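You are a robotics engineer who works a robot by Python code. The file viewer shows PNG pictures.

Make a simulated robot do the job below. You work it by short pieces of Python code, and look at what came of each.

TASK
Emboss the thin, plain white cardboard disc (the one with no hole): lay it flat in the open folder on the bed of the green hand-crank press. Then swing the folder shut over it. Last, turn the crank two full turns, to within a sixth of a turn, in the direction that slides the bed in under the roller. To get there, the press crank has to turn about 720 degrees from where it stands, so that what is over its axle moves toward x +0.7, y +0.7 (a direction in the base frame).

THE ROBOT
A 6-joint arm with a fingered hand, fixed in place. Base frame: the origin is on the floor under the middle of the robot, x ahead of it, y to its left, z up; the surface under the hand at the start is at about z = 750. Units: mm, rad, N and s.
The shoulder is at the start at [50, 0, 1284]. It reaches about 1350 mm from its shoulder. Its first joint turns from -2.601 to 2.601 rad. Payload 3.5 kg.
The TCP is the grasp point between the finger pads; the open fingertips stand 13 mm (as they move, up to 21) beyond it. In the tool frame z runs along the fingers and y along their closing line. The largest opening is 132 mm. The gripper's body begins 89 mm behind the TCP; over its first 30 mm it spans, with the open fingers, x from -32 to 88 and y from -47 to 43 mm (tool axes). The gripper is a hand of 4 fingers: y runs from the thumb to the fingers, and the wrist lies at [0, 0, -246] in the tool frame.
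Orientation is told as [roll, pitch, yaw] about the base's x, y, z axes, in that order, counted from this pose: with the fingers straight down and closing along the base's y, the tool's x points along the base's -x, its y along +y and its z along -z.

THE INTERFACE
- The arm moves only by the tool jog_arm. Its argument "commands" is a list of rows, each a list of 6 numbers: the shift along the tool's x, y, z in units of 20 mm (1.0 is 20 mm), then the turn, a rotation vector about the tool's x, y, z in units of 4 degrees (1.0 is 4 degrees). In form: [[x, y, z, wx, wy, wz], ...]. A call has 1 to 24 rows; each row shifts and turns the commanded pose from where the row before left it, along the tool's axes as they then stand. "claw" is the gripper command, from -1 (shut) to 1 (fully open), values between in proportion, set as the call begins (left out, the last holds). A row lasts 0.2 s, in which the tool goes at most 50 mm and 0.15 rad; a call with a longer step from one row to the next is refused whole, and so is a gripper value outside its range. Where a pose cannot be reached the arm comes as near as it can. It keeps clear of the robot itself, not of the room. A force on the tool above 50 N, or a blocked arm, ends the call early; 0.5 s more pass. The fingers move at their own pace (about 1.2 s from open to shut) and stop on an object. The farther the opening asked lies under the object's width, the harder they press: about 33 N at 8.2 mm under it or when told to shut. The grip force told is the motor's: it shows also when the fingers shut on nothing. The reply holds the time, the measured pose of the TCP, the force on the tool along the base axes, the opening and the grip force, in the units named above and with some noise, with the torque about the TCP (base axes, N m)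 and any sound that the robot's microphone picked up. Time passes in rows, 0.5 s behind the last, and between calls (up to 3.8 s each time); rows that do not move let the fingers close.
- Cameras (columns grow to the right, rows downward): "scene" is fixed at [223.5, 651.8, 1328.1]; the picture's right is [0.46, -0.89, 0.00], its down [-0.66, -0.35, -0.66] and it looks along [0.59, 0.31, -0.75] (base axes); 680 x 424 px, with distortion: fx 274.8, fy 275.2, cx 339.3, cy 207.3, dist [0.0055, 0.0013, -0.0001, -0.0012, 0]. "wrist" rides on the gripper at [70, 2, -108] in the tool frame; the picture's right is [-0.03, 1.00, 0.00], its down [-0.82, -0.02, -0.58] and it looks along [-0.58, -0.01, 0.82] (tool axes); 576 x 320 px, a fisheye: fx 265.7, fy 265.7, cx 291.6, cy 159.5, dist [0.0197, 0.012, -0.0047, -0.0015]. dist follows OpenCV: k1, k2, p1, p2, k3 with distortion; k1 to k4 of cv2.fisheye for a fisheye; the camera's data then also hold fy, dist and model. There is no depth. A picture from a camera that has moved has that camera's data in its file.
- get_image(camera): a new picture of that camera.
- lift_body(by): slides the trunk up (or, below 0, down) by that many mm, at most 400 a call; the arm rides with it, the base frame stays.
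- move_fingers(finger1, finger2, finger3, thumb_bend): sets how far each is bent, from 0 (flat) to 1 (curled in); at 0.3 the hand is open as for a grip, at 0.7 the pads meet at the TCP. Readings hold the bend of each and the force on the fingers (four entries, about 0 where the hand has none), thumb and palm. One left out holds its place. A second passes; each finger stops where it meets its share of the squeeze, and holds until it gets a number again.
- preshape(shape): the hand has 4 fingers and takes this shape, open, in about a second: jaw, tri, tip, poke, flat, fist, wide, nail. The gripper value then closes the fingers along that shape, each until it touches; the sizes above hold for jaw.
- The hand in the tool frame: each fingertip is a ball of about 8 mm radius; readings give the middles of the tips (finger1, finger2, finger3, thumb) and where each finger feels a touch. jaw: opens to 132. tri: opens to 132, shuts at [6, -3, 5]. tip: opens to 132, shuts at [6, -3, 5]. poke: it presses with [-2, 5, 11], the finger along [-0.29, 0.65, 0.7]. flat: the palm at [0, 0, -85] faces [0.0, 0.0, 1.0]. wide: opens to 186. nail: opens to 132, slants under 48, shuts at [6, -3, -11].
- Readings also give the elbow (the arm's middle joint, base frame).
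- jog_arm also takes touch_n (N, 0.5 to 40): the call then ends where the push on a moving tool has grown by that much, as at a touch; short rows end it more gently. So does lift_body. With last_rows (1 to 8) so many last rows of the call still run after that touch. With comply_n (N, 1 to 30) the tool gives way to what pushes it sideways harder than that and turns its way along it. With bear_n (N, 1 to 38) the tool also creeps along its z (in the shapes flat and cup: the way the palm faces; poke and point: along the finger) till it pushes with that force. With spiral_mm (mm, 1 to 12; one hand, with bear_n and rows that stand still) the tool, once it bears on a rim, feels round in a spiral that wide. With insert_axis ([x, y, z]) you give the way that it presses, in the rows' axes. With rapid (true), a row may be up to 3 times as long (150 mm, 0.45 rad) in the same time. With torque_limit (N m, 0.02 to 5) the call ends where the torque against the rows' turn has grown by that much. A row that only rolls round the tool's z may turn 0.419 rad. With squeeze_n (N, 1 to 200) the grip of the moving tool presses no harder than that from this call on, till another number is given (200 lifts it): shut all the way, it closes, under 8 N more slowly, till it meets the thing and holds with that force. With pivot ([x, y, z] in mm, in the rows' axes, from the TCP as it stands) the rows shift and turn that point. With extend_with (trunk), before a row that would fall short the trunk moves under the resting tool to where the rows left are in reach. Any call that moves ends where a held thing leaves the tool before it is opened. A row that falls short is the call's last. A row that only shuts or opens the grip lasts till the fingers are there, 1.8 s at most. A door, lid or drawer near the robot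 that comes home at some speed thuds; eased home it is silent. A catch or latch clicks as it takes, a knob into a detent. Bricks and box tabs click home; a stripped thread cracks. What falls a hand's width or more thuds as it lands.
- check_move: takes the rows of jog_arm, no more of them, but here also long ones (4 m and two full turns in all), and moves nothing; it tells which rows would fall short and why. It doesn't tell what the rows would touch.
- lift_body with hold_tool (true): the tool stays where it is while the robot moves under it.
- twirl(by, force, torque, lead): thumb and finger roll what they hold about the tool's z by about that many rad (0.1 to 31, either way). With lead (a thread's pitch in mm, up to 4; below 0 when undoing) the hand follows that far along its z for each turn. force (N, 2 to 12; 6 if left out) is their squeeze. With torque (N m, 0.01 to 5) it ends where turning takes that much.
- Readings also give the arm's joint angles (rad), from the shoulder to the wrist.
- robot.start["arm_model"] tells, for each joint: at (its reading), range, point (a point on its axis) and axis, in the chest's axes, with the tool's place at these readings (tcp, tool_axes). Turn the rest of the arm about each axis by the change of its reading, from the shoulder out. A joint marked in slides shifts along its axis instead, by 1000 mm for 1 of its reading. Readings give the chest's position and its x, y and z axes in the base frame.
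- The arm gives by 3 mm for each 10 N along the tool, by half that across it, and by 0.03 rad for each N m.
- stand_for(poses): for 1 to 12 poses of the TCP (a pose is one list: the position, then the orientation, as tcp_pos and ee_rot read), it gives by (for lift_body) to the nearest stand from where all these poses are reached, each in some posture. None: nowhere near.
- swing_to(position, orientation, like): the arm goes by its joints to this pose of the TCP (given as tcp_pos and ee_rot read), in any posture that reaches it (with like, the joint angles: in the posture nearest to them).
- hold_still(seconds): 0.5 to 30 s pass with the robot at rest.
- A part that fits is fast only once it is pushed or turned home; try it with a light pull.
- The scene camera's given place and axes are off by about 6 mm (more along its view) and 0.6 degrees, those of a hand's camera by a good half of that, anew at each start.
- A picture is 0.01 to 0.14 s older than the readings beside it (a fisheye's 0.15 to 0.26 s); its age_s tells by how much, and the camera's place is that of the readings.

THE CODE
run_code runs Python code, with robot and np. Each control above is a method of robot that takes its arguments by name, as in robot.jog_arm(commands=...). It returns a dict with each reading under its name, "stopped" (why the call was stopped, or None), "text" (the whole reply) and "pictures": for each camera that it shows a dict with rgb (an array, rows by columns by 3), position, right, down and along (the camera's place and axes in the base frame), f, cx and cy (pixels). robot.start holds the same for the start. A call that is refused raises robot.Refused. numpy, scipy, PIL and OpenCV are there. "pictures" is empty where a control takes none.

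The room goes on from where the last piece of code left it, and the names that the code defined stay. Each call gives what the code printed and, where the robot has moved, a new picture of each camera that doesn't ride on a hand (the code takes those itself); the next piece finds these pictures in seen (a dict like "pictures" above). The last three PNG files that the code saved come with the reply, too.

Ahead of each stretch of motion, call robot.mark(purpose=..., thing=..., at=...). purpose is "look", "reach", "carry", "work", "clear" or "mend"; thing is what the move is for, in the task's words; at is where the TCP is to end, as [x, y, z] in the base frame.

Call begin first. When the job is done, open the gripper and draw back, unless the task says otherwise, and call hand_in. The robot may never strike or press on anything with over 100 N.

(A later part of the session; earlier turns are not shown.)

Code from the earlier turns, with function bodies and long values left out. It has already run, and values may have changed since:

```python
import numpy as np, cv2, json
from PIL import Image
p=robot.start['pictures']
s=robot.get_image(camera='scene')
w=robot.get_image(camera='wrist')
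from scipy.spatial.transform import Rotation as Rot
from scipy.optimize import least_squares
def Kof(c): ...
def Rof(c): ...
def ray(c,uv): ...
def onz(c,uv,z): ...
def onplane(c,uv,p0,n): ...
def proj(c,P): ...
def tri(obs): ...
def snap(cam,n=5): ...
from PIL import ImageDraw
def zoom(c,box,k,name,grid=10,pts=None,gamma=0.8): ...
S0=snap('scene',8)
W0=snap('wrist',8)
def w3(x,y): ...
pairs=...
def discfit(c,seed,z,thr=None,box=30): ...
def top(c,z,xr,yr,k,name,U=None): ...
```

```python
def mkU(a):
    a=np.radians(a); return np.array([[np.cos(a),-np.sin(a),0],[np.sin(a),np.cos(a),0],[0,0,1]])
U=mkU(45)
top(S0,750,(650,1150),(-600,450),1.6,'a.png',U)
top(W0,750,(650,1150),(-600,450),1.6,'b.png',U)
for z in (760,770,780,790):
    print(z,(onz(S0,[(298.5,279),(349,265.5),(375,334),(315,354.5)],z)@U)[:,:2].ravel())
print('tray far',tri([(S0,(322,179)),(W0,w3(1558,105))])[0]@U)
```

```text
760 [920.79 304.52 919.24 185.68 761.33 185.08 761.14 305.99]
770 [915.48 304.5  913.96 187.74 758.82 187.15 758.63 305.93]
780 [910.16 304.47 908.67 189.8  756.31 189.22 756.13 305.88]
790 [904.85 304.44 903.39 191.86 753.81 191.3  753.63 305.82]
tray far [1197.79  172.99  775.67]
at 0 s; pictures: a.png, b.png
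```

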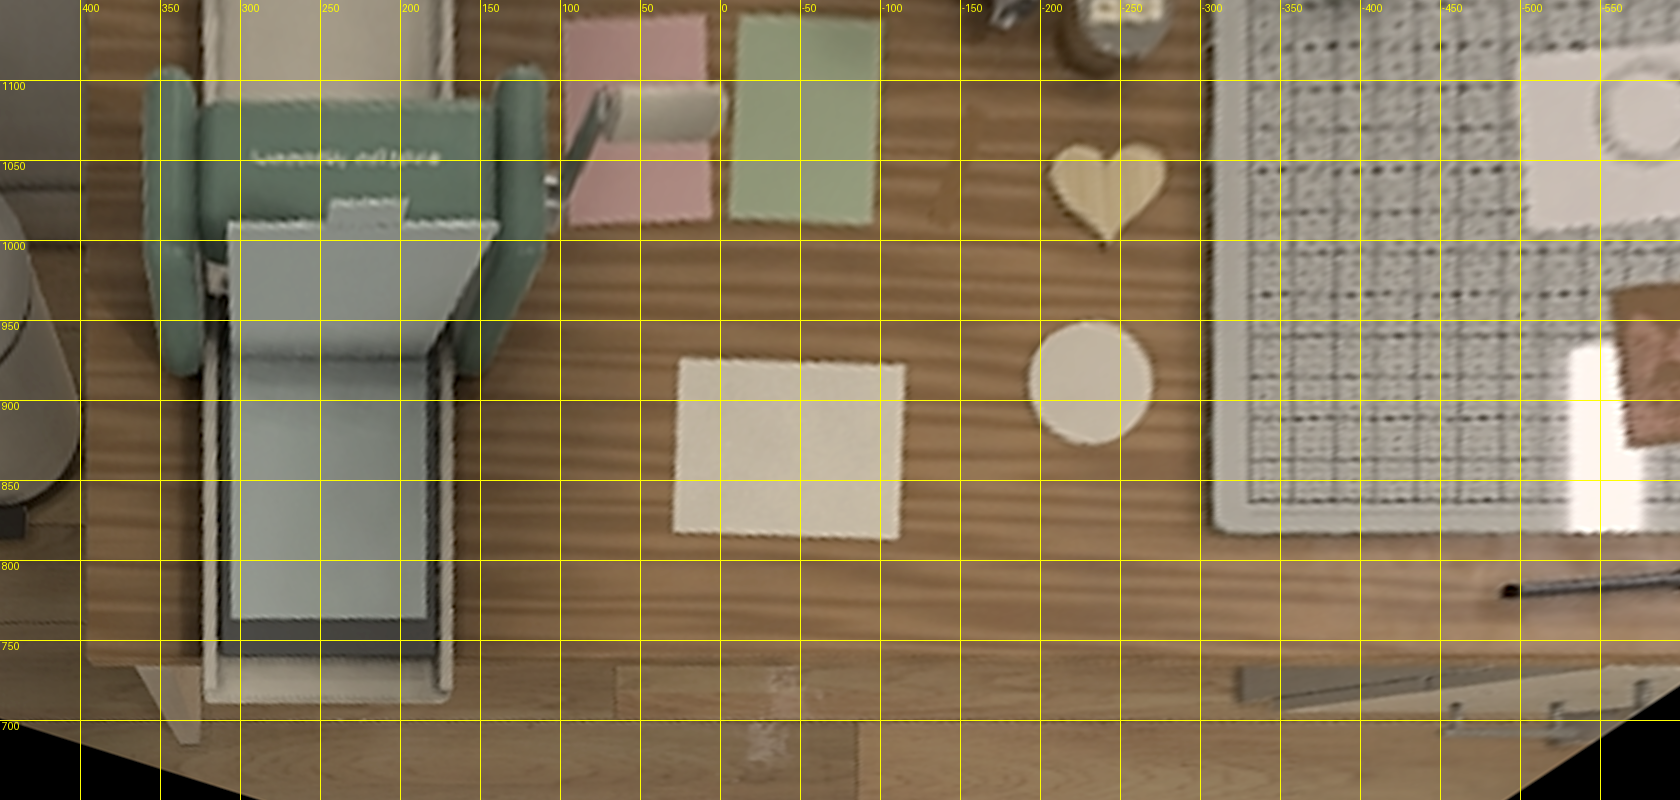

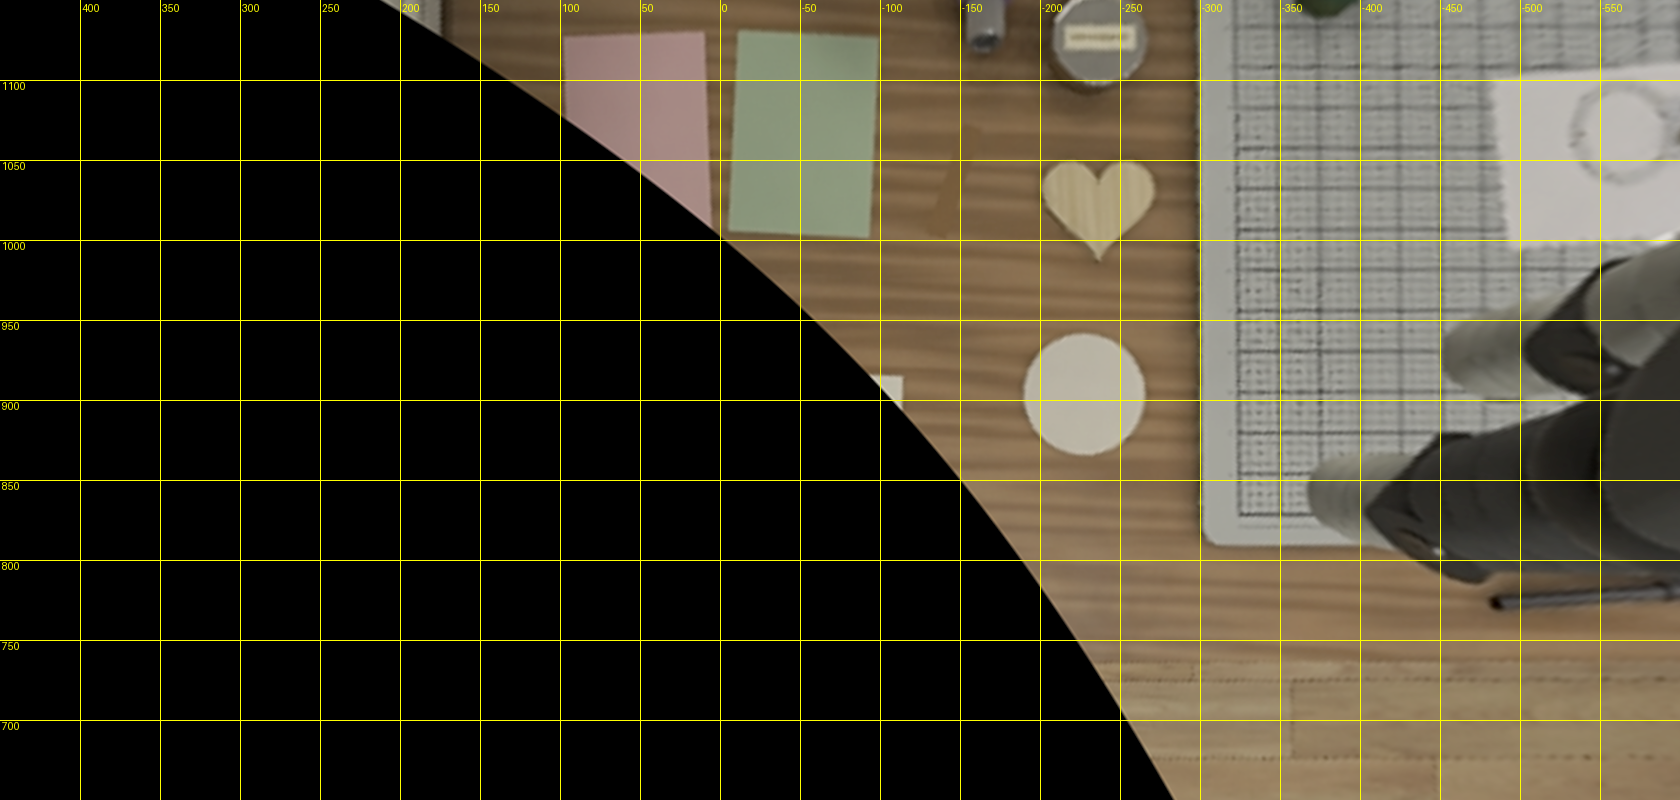

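```python
R0=np.diag([-1.,1,-1])
def Rrpy(e): return Rot.from_euler('xyz',e).as_matrix()@R0
def rpy(R): return Rot.from_matrix(R@R0.T).as_euler('xyz')
def B(u,v,z): return U@np.array([u,v,z],float)
def T(p): return np.array(p)@U
eu,ev,ez=U[:,0],U[:,1],U[:,2]
Rdown=np.array([ev,eu,-ez]).T
def Rp(deg,yaw=0):  # deg: how far the fingers point below the horizontal; yaw about base z
    return Rot.from_rotvec(ez*np.radians(yaw)).as_matrix()@Rot.from_rotvec(-ev*np.radians(90-deg)).as_matrix()@Rdown
print(Rp(0).T@U)
last=robot.start
def pose(r=None):
    r=r or last
    return np.array(r['tcp_pos'],float),Rrpy(r['ee_rot'])
def rows_of(poses,start=None):
    p,R=start or pose(); rows=[]
    for q,Q in poses:
        rows.append([*(R.T@(q-p)/20),*(np.degrees(Rot.from_matrix(R.T@Q).as_rotvec())/4)]); p,R=q,Q
    return [[float(x) for x in r] for r in rows]
def line(p,R,q,Q,n,ease=True):
    w=Rot.from_matrix(R.T@Q).as_rotvec(); out=[]
    for i in range(1,n+1):
        s=i/n
        if ease: s=0.5*s+0.5*(3*s*s-2*s**3)
        out.append((p+(q-p)*s,R@Rot.from_rotvec(w*s).as_matrix()))
    return out
def show(r):
    p,R=pose(r)
    print('stop',r['stopped'],'| uvz',T(p),'| z',T(R[:,2]),'y',T(R[:,1]),'| F',T(r['force']),'tq',T(r['wrist_torque']),'open',r['opening'],'gf',r['gripper_force'],'ff',r['finger forces'],'t',r['clock'])
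    ex=[l for l in r['text'].split('\n') if l.split(':')[0] not in ('clock','tcp_pos','ee_rot','force','wrist_torque','opening','gripper_force','shape','bend','finger forces','fingertips','joint angles','elbow','trunk travel left (down, up)','chest position','chest axes')]
    if ex: print('   ',ex)
def jog(poses,start=None,**kw):
    global last
    last=robot.jog_arm(commands=rows_of(poses,start),**kw); show(last); return last
p,R=pose()
path=line(p,R,B(915,-227,790),Rdown,10)
print(robot.check_move(commands=rows_of(path))['text'])
path=[(B(915,-227,790),Rdown),(B(760,-227,765),Rdown),(B(690,-227,790),Rp(45)),(B(690,-227,752),Rp(10)),(B(715,-227,752),Rp(0))]
print(robot.check_move(commands=rows_of(path))['text'])
```

```text
[[-0.  1.  0.]
 [ 0. -0.  1.]
 [ 1.  0. -0.]]
would fall short: row 1, 2, 3, 4, 5, 6, 7, 8, 9, 10 (row 1: the arm can't take that pose from this posture; short by 17.0 mm and 0.052 rad; no clear posture reaches the last pose from here; with extend_with the robot looks for a place from which the rows are in reach)
fingertips at the last pose, as now bent (base frame): [[847.0, 550.0, 785.0], [872.0, 525.0, 785.0], [768.0, 420.0, 785.0], [742.0, 446.0, 785.0]]
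would fall short: row 1, 2, 3, 4, 5 (row 1: the arm can't take that pose from this posture; short by 267.0 mm and 0.785 rad; no clear posture reaches the last pose from here; with extend_with the robot looks for a place from which the rows are in reach)
fingertips at the last pose, as now bent (base frame): [[657.0, 360.0, 826.0], [682.0, 335.0, 826.0], [682.0, 335.0, 678.0], [657.0, 360.0, 678.0]]
at 0 s; pictures: scene
```

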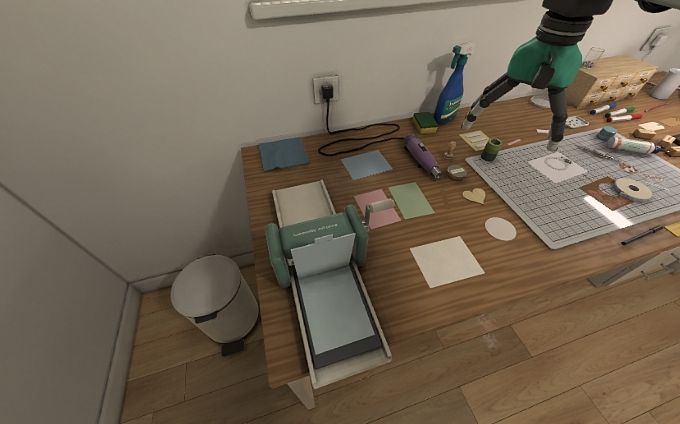

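```python
for rows in ([[1,0,0,0,0,0]],[[0,1,0,0,0,0]],[[0,0,0.1,0,0,0]],[[0,0,0.5,0,0,0]],[[0,0,1,0,0,0]],[[0,0,2,0,0,0]],[[0,0,-0.5,0,0,0]],[[0,0,0,1,0,0]],[[0,0,0,0,1,0]],[[0,0,0,0,0,1]],[[0,0,.25,0,0,0]]*20,[[0,0,0,2,0,0]]*10):
    r=robot.check_move(commands=rows)
    print(rows[0],len(rows),r['text'].split('\n')[0])
print({k:v for k,v in r.items() if k!='text'})
for P in ([(B(915,-227,790),Rdown)],[(B(715,-227,752),Rp(0))],[(B(715,-227,752),Rp(20))],[(B(915,-227,790),Rdown),(B(715,-227,752),Rp(20))]):
    print(robot.stand_for(poses=[[*map(float,p),*map(float,rpy(R))] for p,R in P])['text'])
```

```text
[1, 0, 0, 0, 0, 0] 1 every row is in reach
[0, 1, 0, 0, 0, 0] 1 every row is in reach
[0, 0, 0.1, 0, 0, 0] 1 every row is in reach
[0, 0, 0.5, 0, 0, 0] 1 would fall short: row 1 (row 1: the arm can't take that pose from this posture; short by 10.0 mm and 0.0 rad; no clear posture reaches the last pose from here; with extend_with the robot looks for a place from which the rows are in reach)
[0, 0, 1, 0, 0, 0] 1 would fall short: row 1 (row 1: the arm can't take that pose from this posture; short by 20.0 mm and 0.0 rad; no clear posture reaches the last pose from here; with extend_with the robot looks for a place from which the rows are in reach)
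[0, 0, 2, 0, 0, 0] 1 would fall short: row 1 (row 1: the arm can't take that pose from this posture; short by 39.0 mm and 0.0 rad; no clear posture reaches the last pose from here; with extend_with the robot looks for a place from which the rows are in reach)
[0, 0, -0.5, 0, 0, 0] 1 would fall short: row 1 (row 1: the arm can't take that pose from this posture; short by 10.0 mm and 0.0 rad; no clear posture reaches the last pose from here; with extend_with the robot looks for a place from which the rows are in reach)
[0, 0, 0, 1, 0, 0] 1 every row is in reach
[0, 0, 0, 0, 1, 0] 1 every row is in reach
[0, 0, 0, 0, 0, 1] 1 every row is in reach
[0, 0, 0.25, 0, 0, 0] 20 would fall short: row 1, 2, 3, 4, 5, 6, 7, 8, 9, 10, 11, 12, 13, 14, 15, 16, 17, 18, 19, 20 (row 1: the arm can't take that pose from this posture; short by 5.0 mm and 0.0 rad; the last pose is in reach with the trunk moved by -100.0 mm; with extend_with the robot looks for a place from which the rows are in reach)
[0, 0, 0, 2, 0, 0] 10 would fall short: row 2, 3, 4, 5, 6, 7, 8, 9, 10 (row 2: the arm can't take that pose from this posture; short by 2.0 mm and 0.14 rad; no clear posture reaches the last pose from here; with extend_with the robot looks for a place from which the rows are in reach)
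{'stopped': None, 'would fall short': "row 2, 3, 4, 5, 6, 7, 8, 9, 10 (row 2: the arm can't take that pose from this posture; short by 2.0 mm and 0.14 rad; no clear posture reaches the last pose from here; with extend_with the robot looks for a place from which the rows are in reach)", 'fingertips at the last pose, as now bent (base frame)': [[757.0, 589.0, 964.0], [793.0, 589.0, 964.0], [793.0, 563.0, 1110.0], [757.0, 563.0, 1110.0]], 'pictures': {}}
by: None
by: None
by: None
by: None
at 0 s; pictures: scene
```

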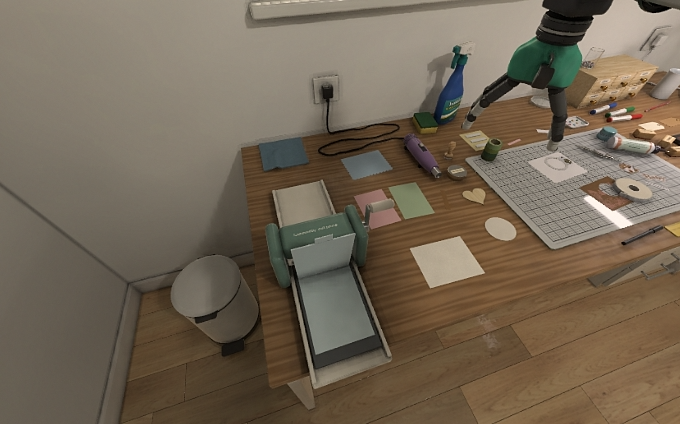

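```python
p,R=pose()
goal=B(914,-227,810)
robot.mark(purpose='reach',thing='white cardboard disc',at=[float(x) for x in B(914,-227,764)])
path=line(p,R,goal,Rdown,10)
r=jog(path,claw=-0.93)
print(r['text'])
```

```text
stop None | uvz [ 960.39 -136.9  1037.9 ] | z [-0.  0. -1.] y [0.71 0.71 0.  ] | F [-0.07 -0.64  0.3 ] tq [-0.01  0.05 -0.02] open 104.7 gf 0.0 ff [0.1, 0.0, 0.0, 0.0, 0.0, 0.0] t 0.7
    ["out of reach, approached as far as the arm can: row 1 (row 1: the arm can't take that pose from this posture; short by 15.0 mm and 0.052 rad)", "joints allow a turn about the tool's z of: [3.84, -2.094]"]
clock: 0.7
tcp_pos: [775.9, 582.3, 1037.9]
ee_rot: [0.0, 0.001, 0.0]
force: [0.4, -0.5, 0.3]
wrist_torque: [-0.04, 0.03, -0.02]
opening: 104.7
gripper_force: 0.0
shape: jaw
bend: [0.41, 0.41, 0.41, 0.37]
finger forces: [0.1, 0.0, 0.0, 0.0, 0.0, 0.0]
fingertips: [[18.3, 56.2, 4.9], [-18.2, 56.5, 4.9], [-18.0, -55.5, 5.3], [18.4, -58.2, 5.5]]
joint angles: [-0.675, 0.0, 0.197, 0.251, 0.0, -1.571, -0.895]
elbow: [697.9, 517.1, 1284.6]
out of reach, approached as far as the arm can: row 1 (row 1: the arm can't take that pose from this posture; short by 15.0 mm and 0.052 rad)
joints allow a turn about the tool's z of: [3.84, -2.094]
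trunk travel left (down, up): [-949.0, 21.0]
chest position: [0.6, -0.2, 1284.3]
chest axes: [[1.0, 0.0, 0.0], [0.0, 1.0, 0.0], [0.0, 0.0, 1.0]]
at 1 s; pictures: scene
```

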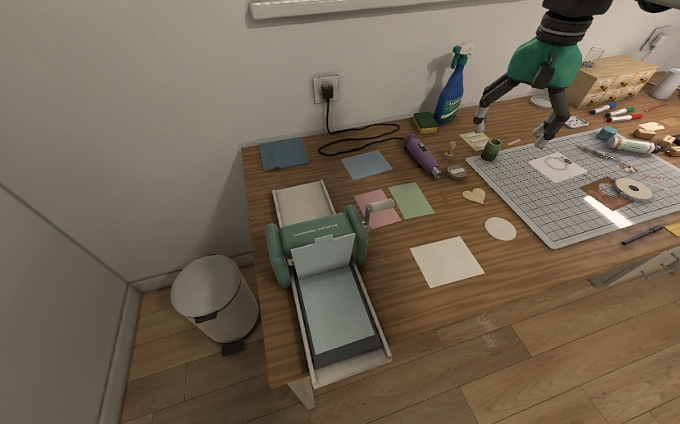

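```python
LT=246.4
def zw(r=None):
    p,R=pose(r); return p[2]-LT*R[2,2]
def onman(path,z=None):
    z=zw() if z is None else z
    return [(np.array([p[0],p[1],z+LT*R[2,2]]),R) for p,R in path]
def chk(path,start=None):
    t=robot.check_move(commands=rows_of(path,start))['text'].split('\n')[0]
    return t
def go(path,start=None,**kw):
    t=chk(path,start)
    if not t.startswith('every row'):
        print('NOT RUN:',t); raise SystemExit
    return jog(path,start,**kw)
def lift(by,**kw):
    global last
    last=robot.lift_body(by=float(by),**kw); show(last); return last
def mark(purpose,thing,at): robot.mark(purpose=purpose,thing=thing,at=[float(x) for x in at])
p,R=pose()
path=onman(line(p,R,B(914,-227,0),Rdown,7))
go(path,claw=-0.93)
W1=snap('wrist',4)
lift(815-pose()[0][2])
W2=snap('wrist',6); S2=snap('scene',4)
print(last['text'])
Image.fromarray(W1['rgb']).resize((1728,960),Image.LANCZOS).save('a.png')
Image.fromarray(W2['rgb']).resize((1728,960),Image.LANCZOS).save('b.png')
```

```text
stop None | uvz [ 913.02 -227.97 1037.7 ] | z [-0. -0. -1.] y [ 1.   -0.01  0.  ] | F [-0.07  0.07 -0.2 ] tq [ 0.01 -0.03 -0.02] open 5.0 gf 0.1 ff [0.0, 0.0, 0.0, 0.0, 0.0, 0.0] t 4.1
    ["joints allow a turn about the tool's z of: [0.0, 0.0]"]
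stop None | uvz [ 913.72 -228.54  814.7 ] | z [-0. -0. -1.] y [ 1. -0. -0.] | F [-0.14 -0.85  0.8 ] tq [ 0.04 -0.04 -0.02] open 5.0 gf 0.1 ff [0.1, 0.1, 0.1, 0.1, 0.0, 0.0] t 7.1
clock: 7.1
tcp_pos: [807.7, 484.5, 814.7]
ee_rot: [-0.002, -0.003, -0.788]
force: [0.5, -0.7, 0.8]
wrist_torque: [0.06, 0.0, -0.02]
opening: 5.0
gripper_force: 0.1
shape: jaw
bend: [0.69, 0.69, 0.69, 0.68]
finger forces: [0.1, 0.1, 0.1, 0.1, 0.0, 0.0]
fingertips: [[17.8, 9.9, 5.0], [-18.0, 9.8, 5.4], [-17.8, -9.7, 4.8], [18.6, -9.9, 4.5]]
joint angles: [-0.571, 0.0, 0.183, 0.236, -0.003, -1.571, -0.209]
elbow: [725.0, 430.7, 1062.5]
trunk travel left (down, up): [-726.0, 244.0]
chest position: [-0.2, 0.1, 1061.4]
chest axes: [[1.0, 0.0, -0.0001], [0.0, 1.0, 0.0], [0.0001, 0.0, 1.0]]
at 7 s; pictures: scene, a.png, b.png
```

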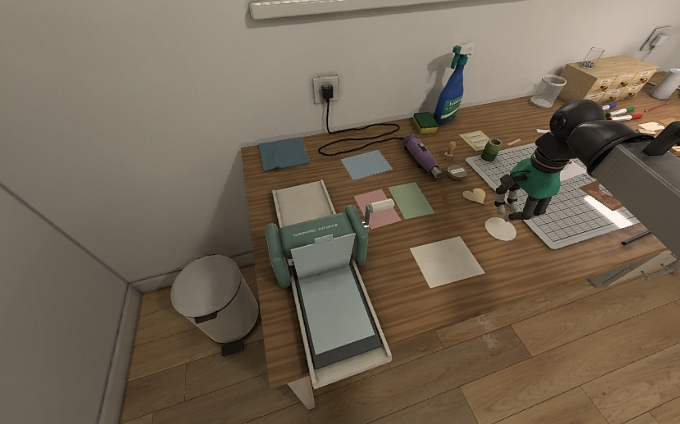

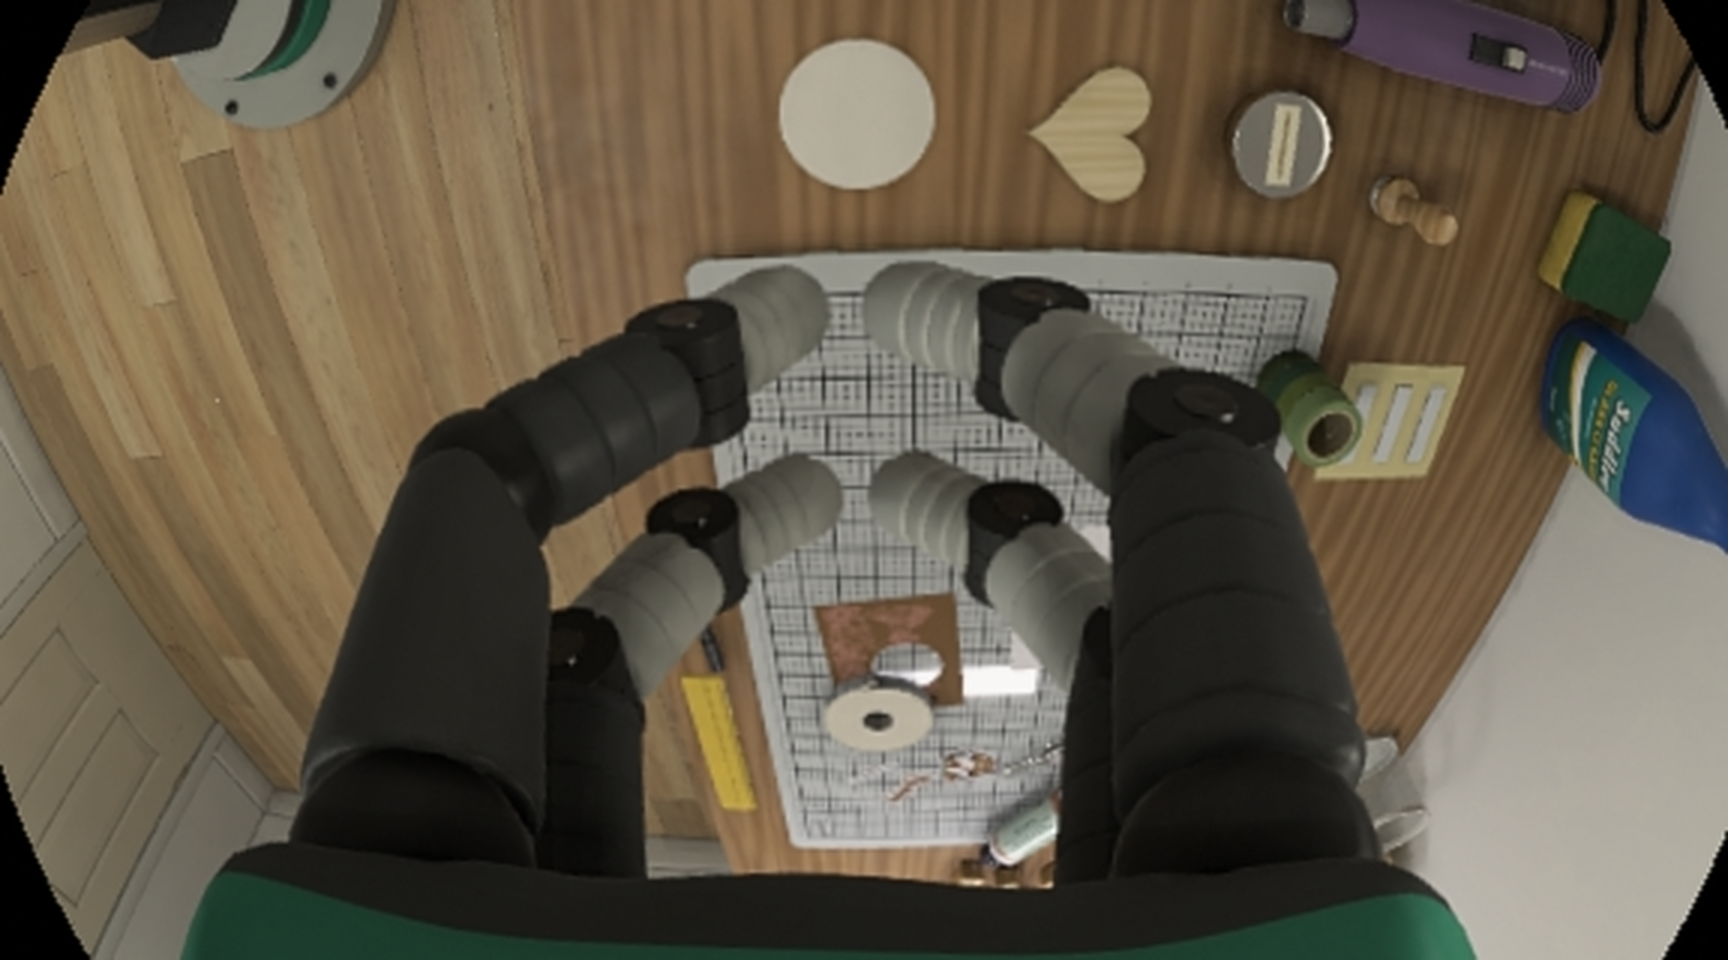

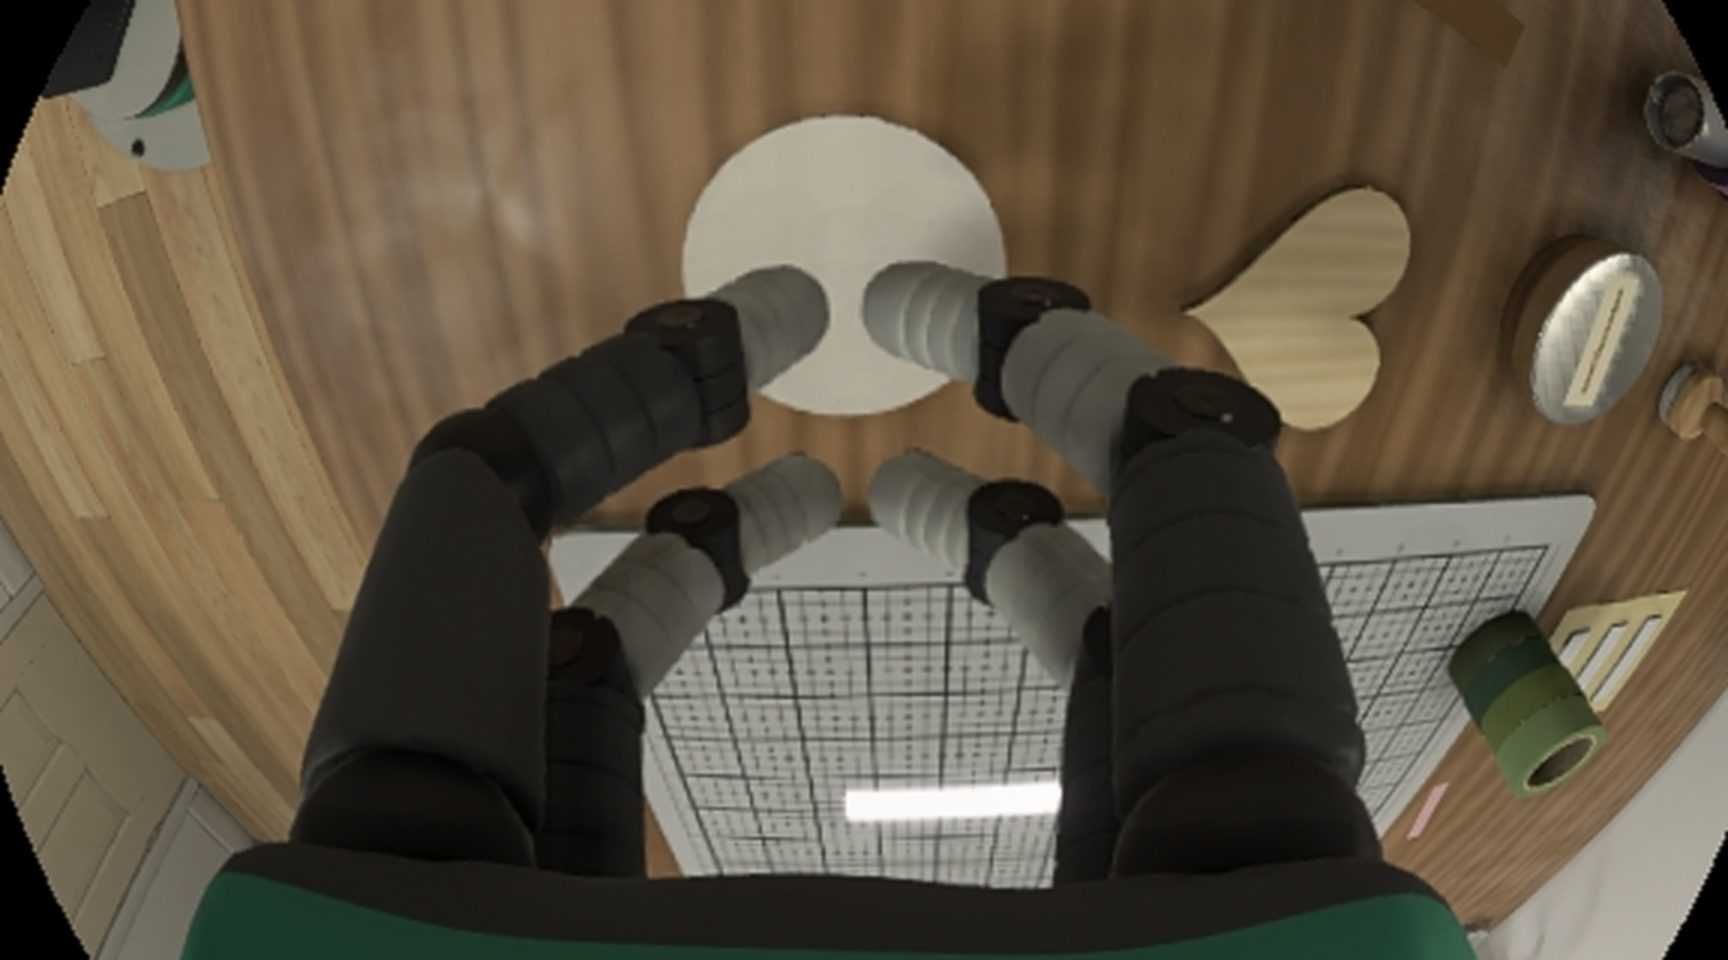

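```python
def edgepts(c,cen,rad,z,n=72,ch=2,w=6):
    out=[]
    im=c['rgb'][...,ch].astype(np.float32)
    for a in np.linspace(0,2*np.pi,n,endpoint=False):
        rr=np.arange(rad-w,rad+w,0.1)
        P=np.c_[cen[0]+rr*np.cos(a),cen[1]+rr*np.sin(a),np.full(len(rr),z)]
        uv=proj(c,P).astype(np.float32)
        g=cv2.remap(im,uv[:,0:1],uv[:,1:2],cv2.INTER_LINEAR).ravel()
        hi,lo=g[:15].mean(),g[-15:].mean()
        if hi-lo<40: continue
        i=np.argmax(g<(hi+lo)/2); out.append(uv[i])
    return np.array(out)
def circ(c,uv,z):
    P=onz(c,uv,z)[:,:2]
    r=least_squares(lambda p:np.linalg.norm(P-p[:2],axis=1)-p[2],[*P.mean(0),37],loss='cauchy',f_scale=.3)
    return T([*r.x[:2],z])[:2],round(r.x[2],2),len(uv),np.median(abs(r.fun)).round(2)
E=[edgepts(c,(800,479),37.5,751) for c in (W0,W1,W2)]
for z in (746,749,752,755):
    print(z,[circ(c,e,z) for c,e in zip((W0,W1,W2),E)])
for c,n in ((W1,'a.png'),(W2,'b.png')):
    top(c,750,(690,970),(-340,-120),4,n,U)
zoom(S2,(470,140,590,250),10,'c.png',pts=proj(S2,[pose()[0]+pose()[1]@np.array(t) for t in last['fingertips']]))
```

```text
746 [(array([ 903.76, -228.87]), np.float64(38.19), 72, np.float64(0.12)), (array([ 904.67, -223.16]), np.float64(38.1), 72, np.float64(0.16)), (array([ 905.5 , -225.27]), np.float64(38.05), 60, np.float64(0.14))]
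749 [(array([ 903.81, -227.81]), np.float64(37.91), 72, np.float64(0.12)), (array([ 904.75, -222.66]), np.float64(37.82), 72, np.float64(0.16)), (array([ 905.67, -224.12]), np.float64(37.41), 60, np.float64(0.14))]
752 [(array([ 903.87, -226.74]), np.float64(37.62), 72, np.float64(0.12)), (array([ 904.84, -222.16]), np.float64(37.53), 72, np.float64(0.16)), (array([ 905.83, -222.98]), np.float64(36.76), 60, np.float64(0.13))]
755 [(array([ 903.92, -225.68]), np.float64(37.33), 72, np.float64(0.12)), (array([ 904.92, -221.67]), np.float64(37.25), 72, np.float64(0.16)), (array([ 906.  , -221.83]), np.float64(36.11), 60, np.float64(0.13))]
at 7 s; pictures: a.png, b.png, c.png
```

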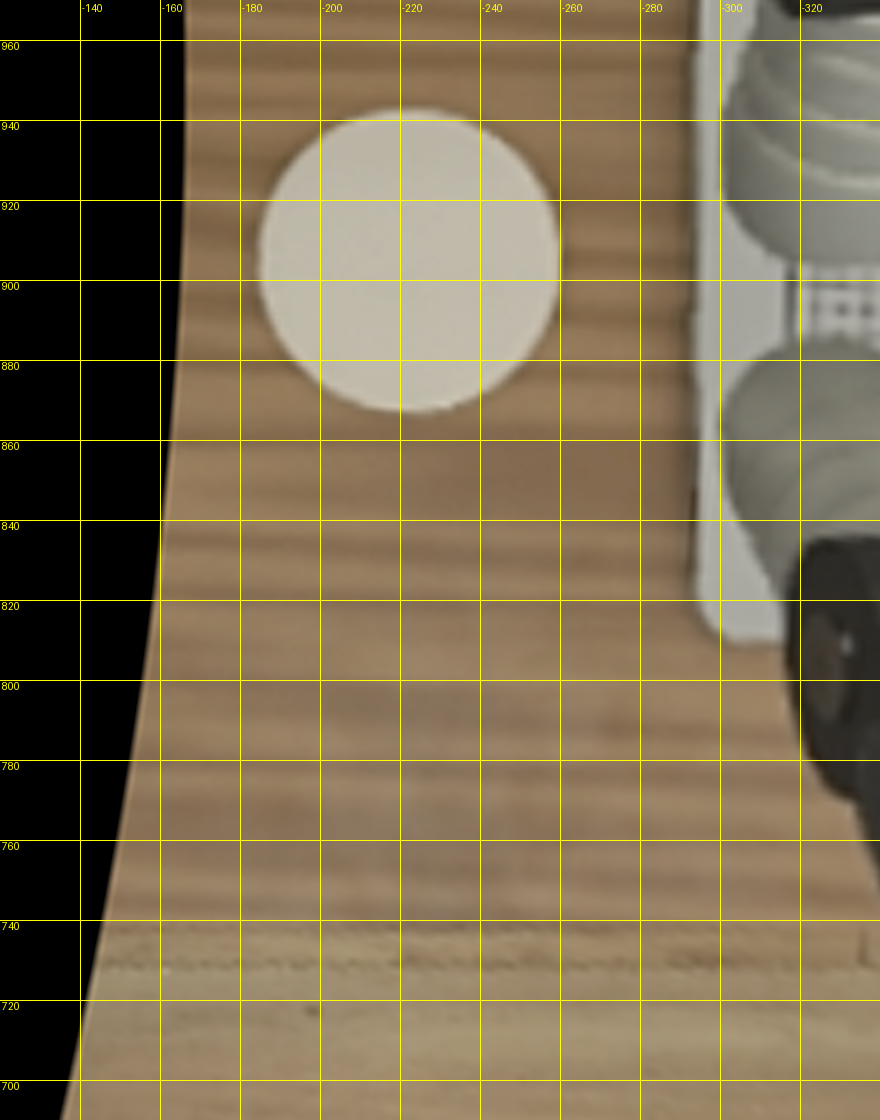

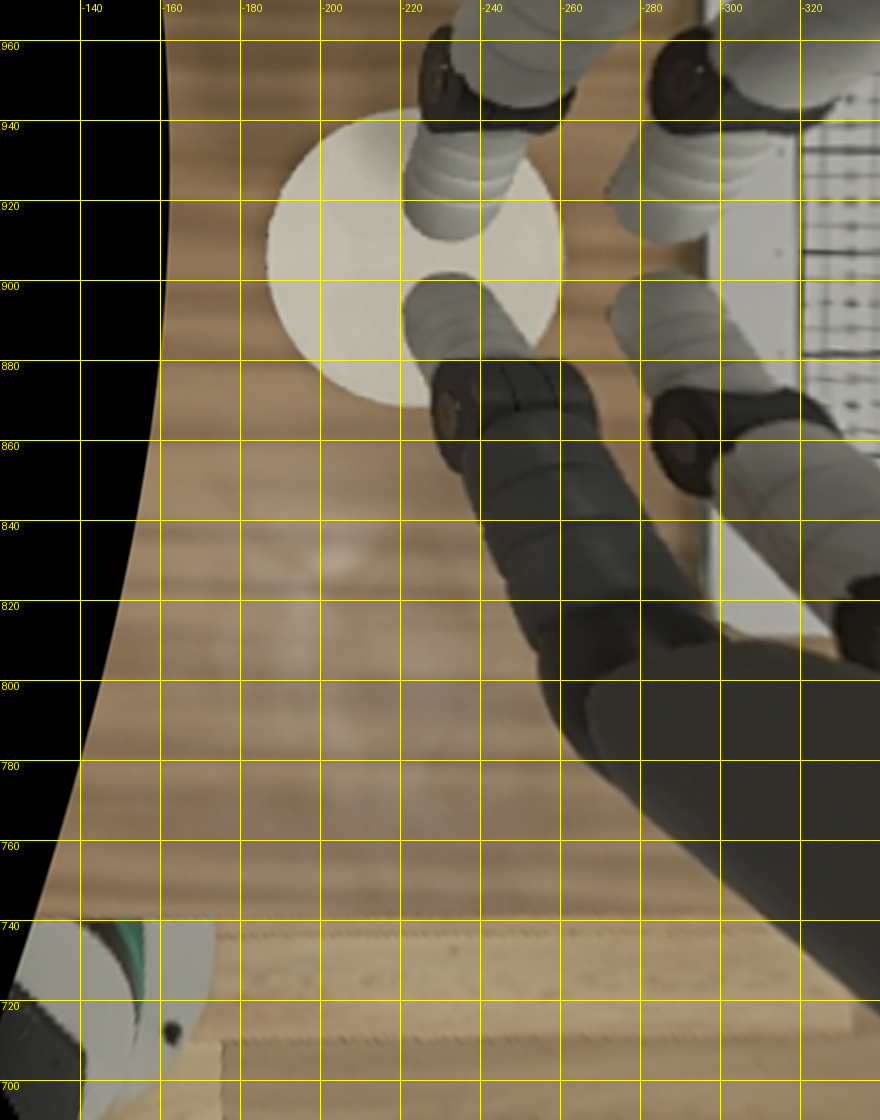

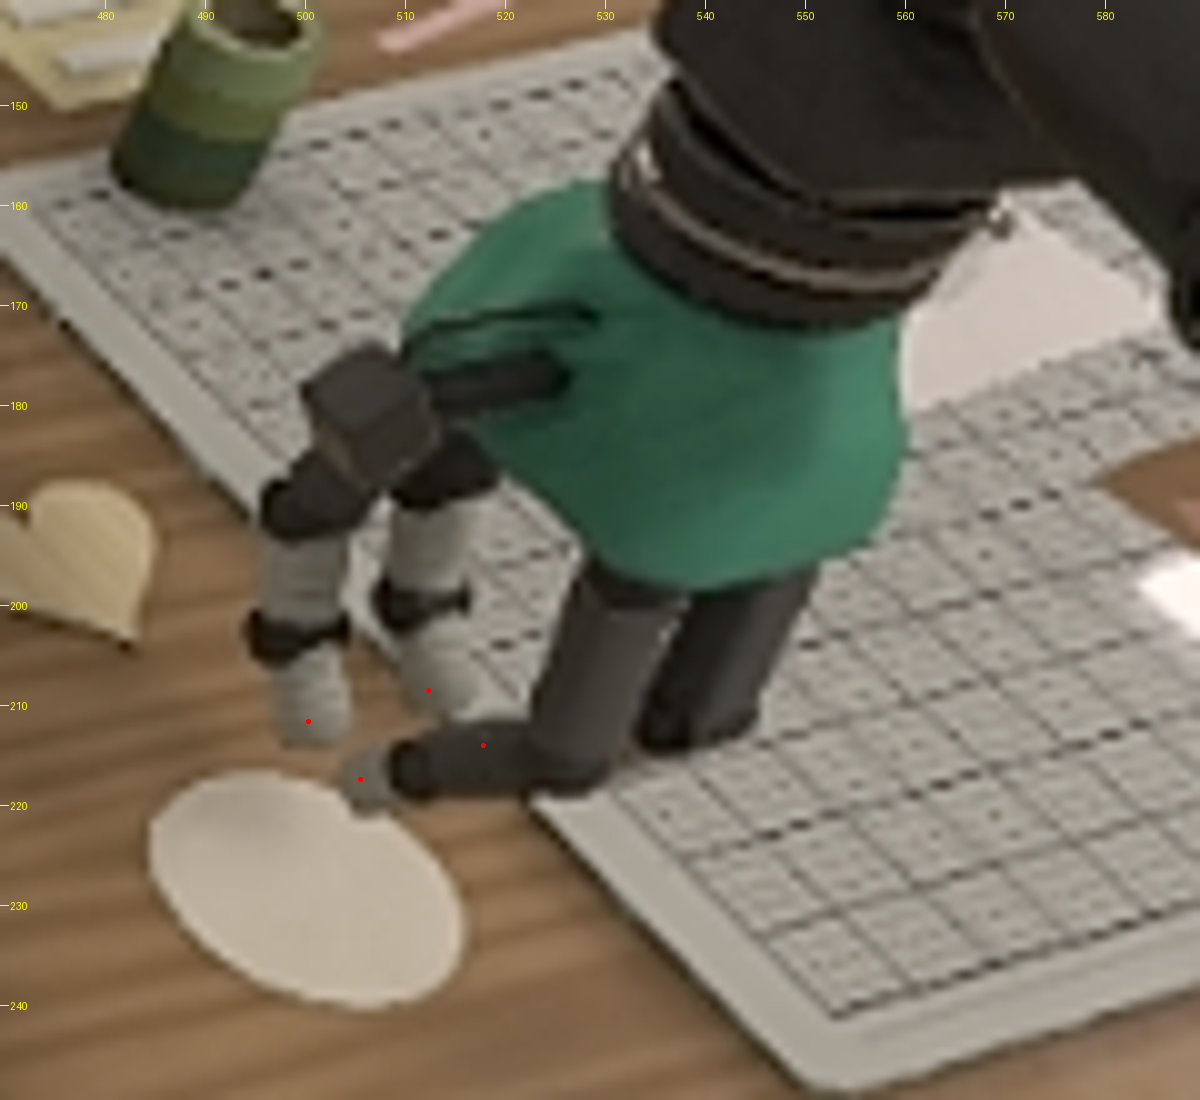

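```python
r=lift(-53,touch_n=2.5)
print(r['fingertips'])
W3=snap('wrist',3)
Image.fromarray(W3['rgb']).resize((1728,960),Image.LANCZOS).save('a.png')
```

```text
stop the force on the tool changed by as much as was asked; the commanded pose is now the measured one | uvz [ 912.59 -227.12  766.7 ] | z [-0. -0. -1.] y [ 1. -0. -0.] | F [-0.64  0.64  2.5 ] tq [ 0.01 -0.01 -0.02] open 5.5 gf 0.1 ff [1.0, 0.8, 0.2, 0.0, 1.0, 0.0] t 10.8
    ['touch: [[20.3, 8.8, 13.9], [-17.1, 8.9, 14.0], -, [20.1, -12.7, 14.3]]', 'stopped: the force on the tool changed by as much as was asked; the commanded pose is now the measured one']
[[17.6, 10.4, 4.5], [-18.0, 9.8, 5.4], [-17.8, -9.7, 4.8], [18.6, -9.9, 4.5]]
at 11 s; pictures: scene, a.png
```

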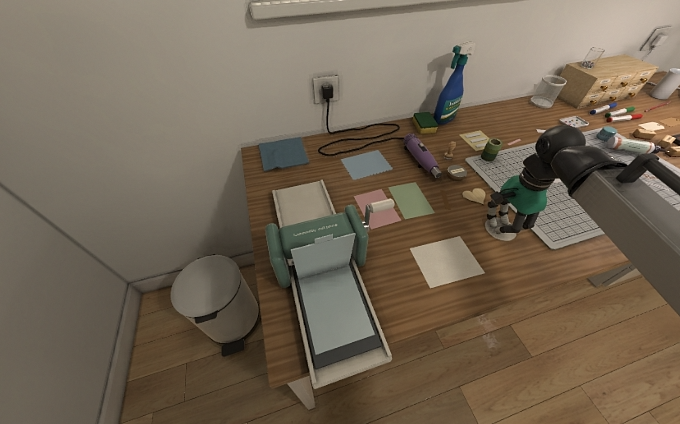

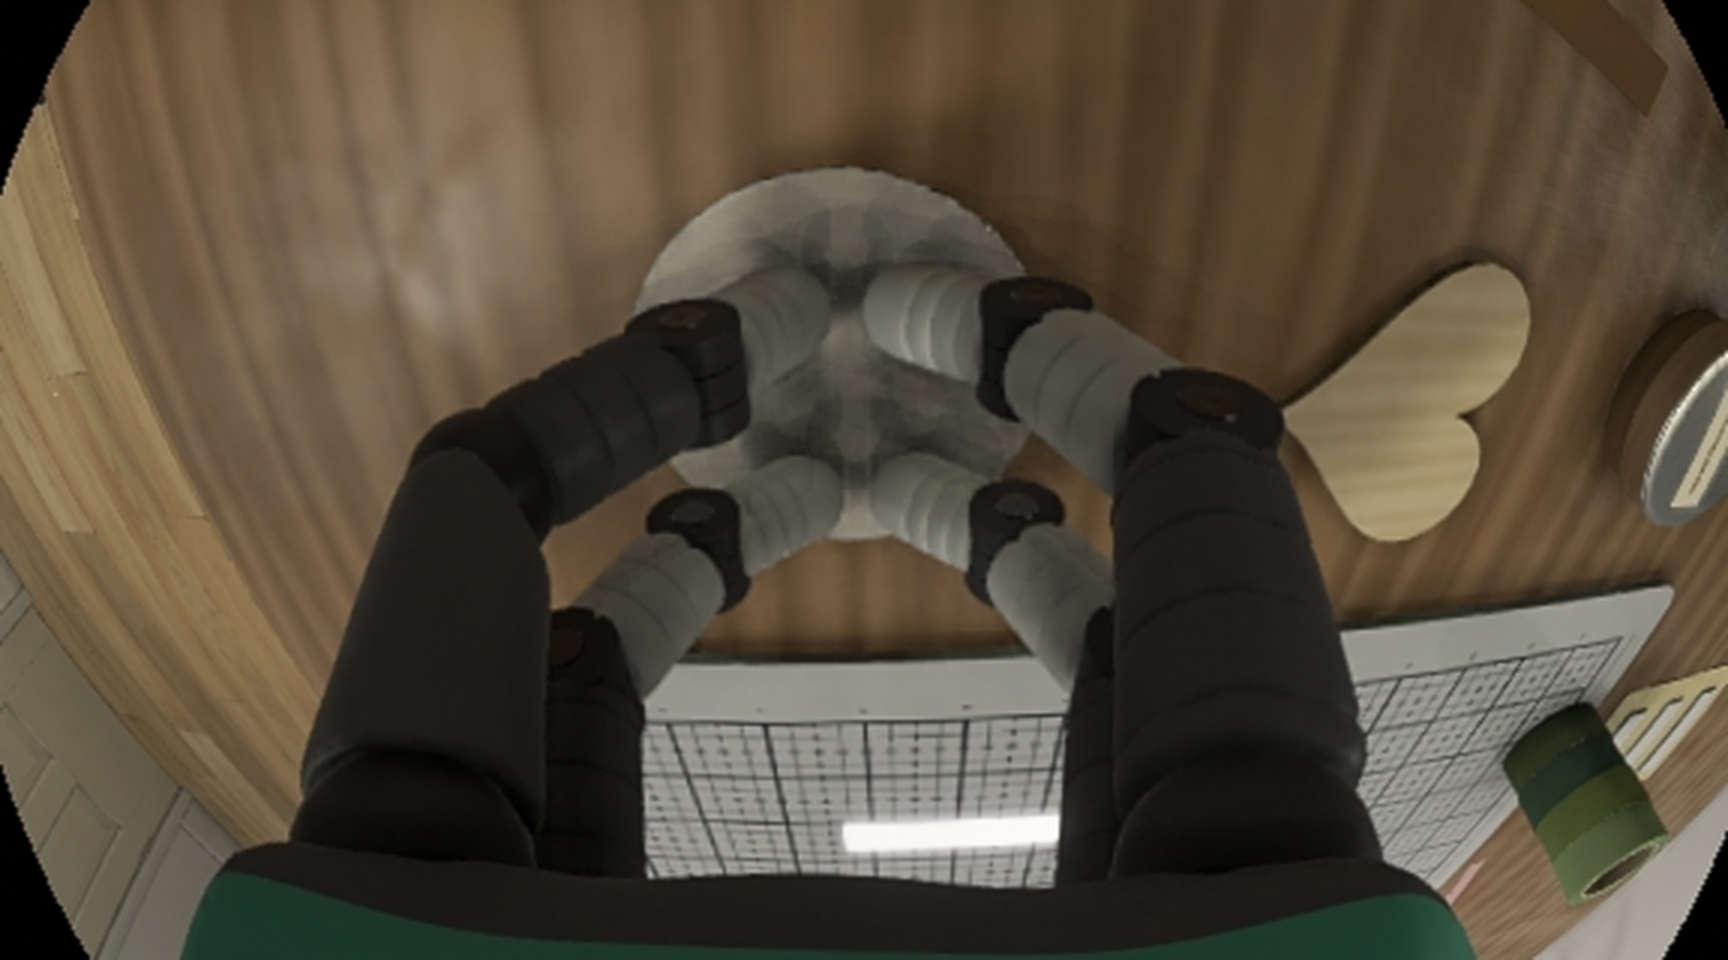

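```python
p,R=pose()
goal=B(757.5,-230,p[2])
mark('carry','white cardboard disc',goal)
path=line(p,R,goal,R,13)
r=go(path)
print(r['fingertips'])
W4=snap('wrist',6); S4=snap('scene',4)
Image.fromarray(W4['rgb']).resize((1728,960),Image.LANCZOS).save('a.png')
top(W4,752,(690,850),(-310,-150),6,'b.png',U)
top(S4,752,(690,850),(-310,-150),6,'c.png',U)
```

```text
stop None | uvz [ 757.45 -231.93  764.8 ] | z [-0. -0. -1.] y [ 1. -0. -0.] | F [-0.14  0.14 -0.7 ] tq [-0.02  0.01  0.02] open 4.3 gf 0.0 ff [0.0, 0.1, 0.1, 0.0, 0.1, 0.0] t 13.9
    ["joints allow a turn about the tool's z of: [3.142, -2.618]"]
[[18.2, 10.1, 5.4], [-17.5, 11.3, 5.2], [-17.8, -9.7, 4.8], [18.6, -9.9, 4.5]]
at 14 s; pictures: scene, a.png, b.png, c.png
```

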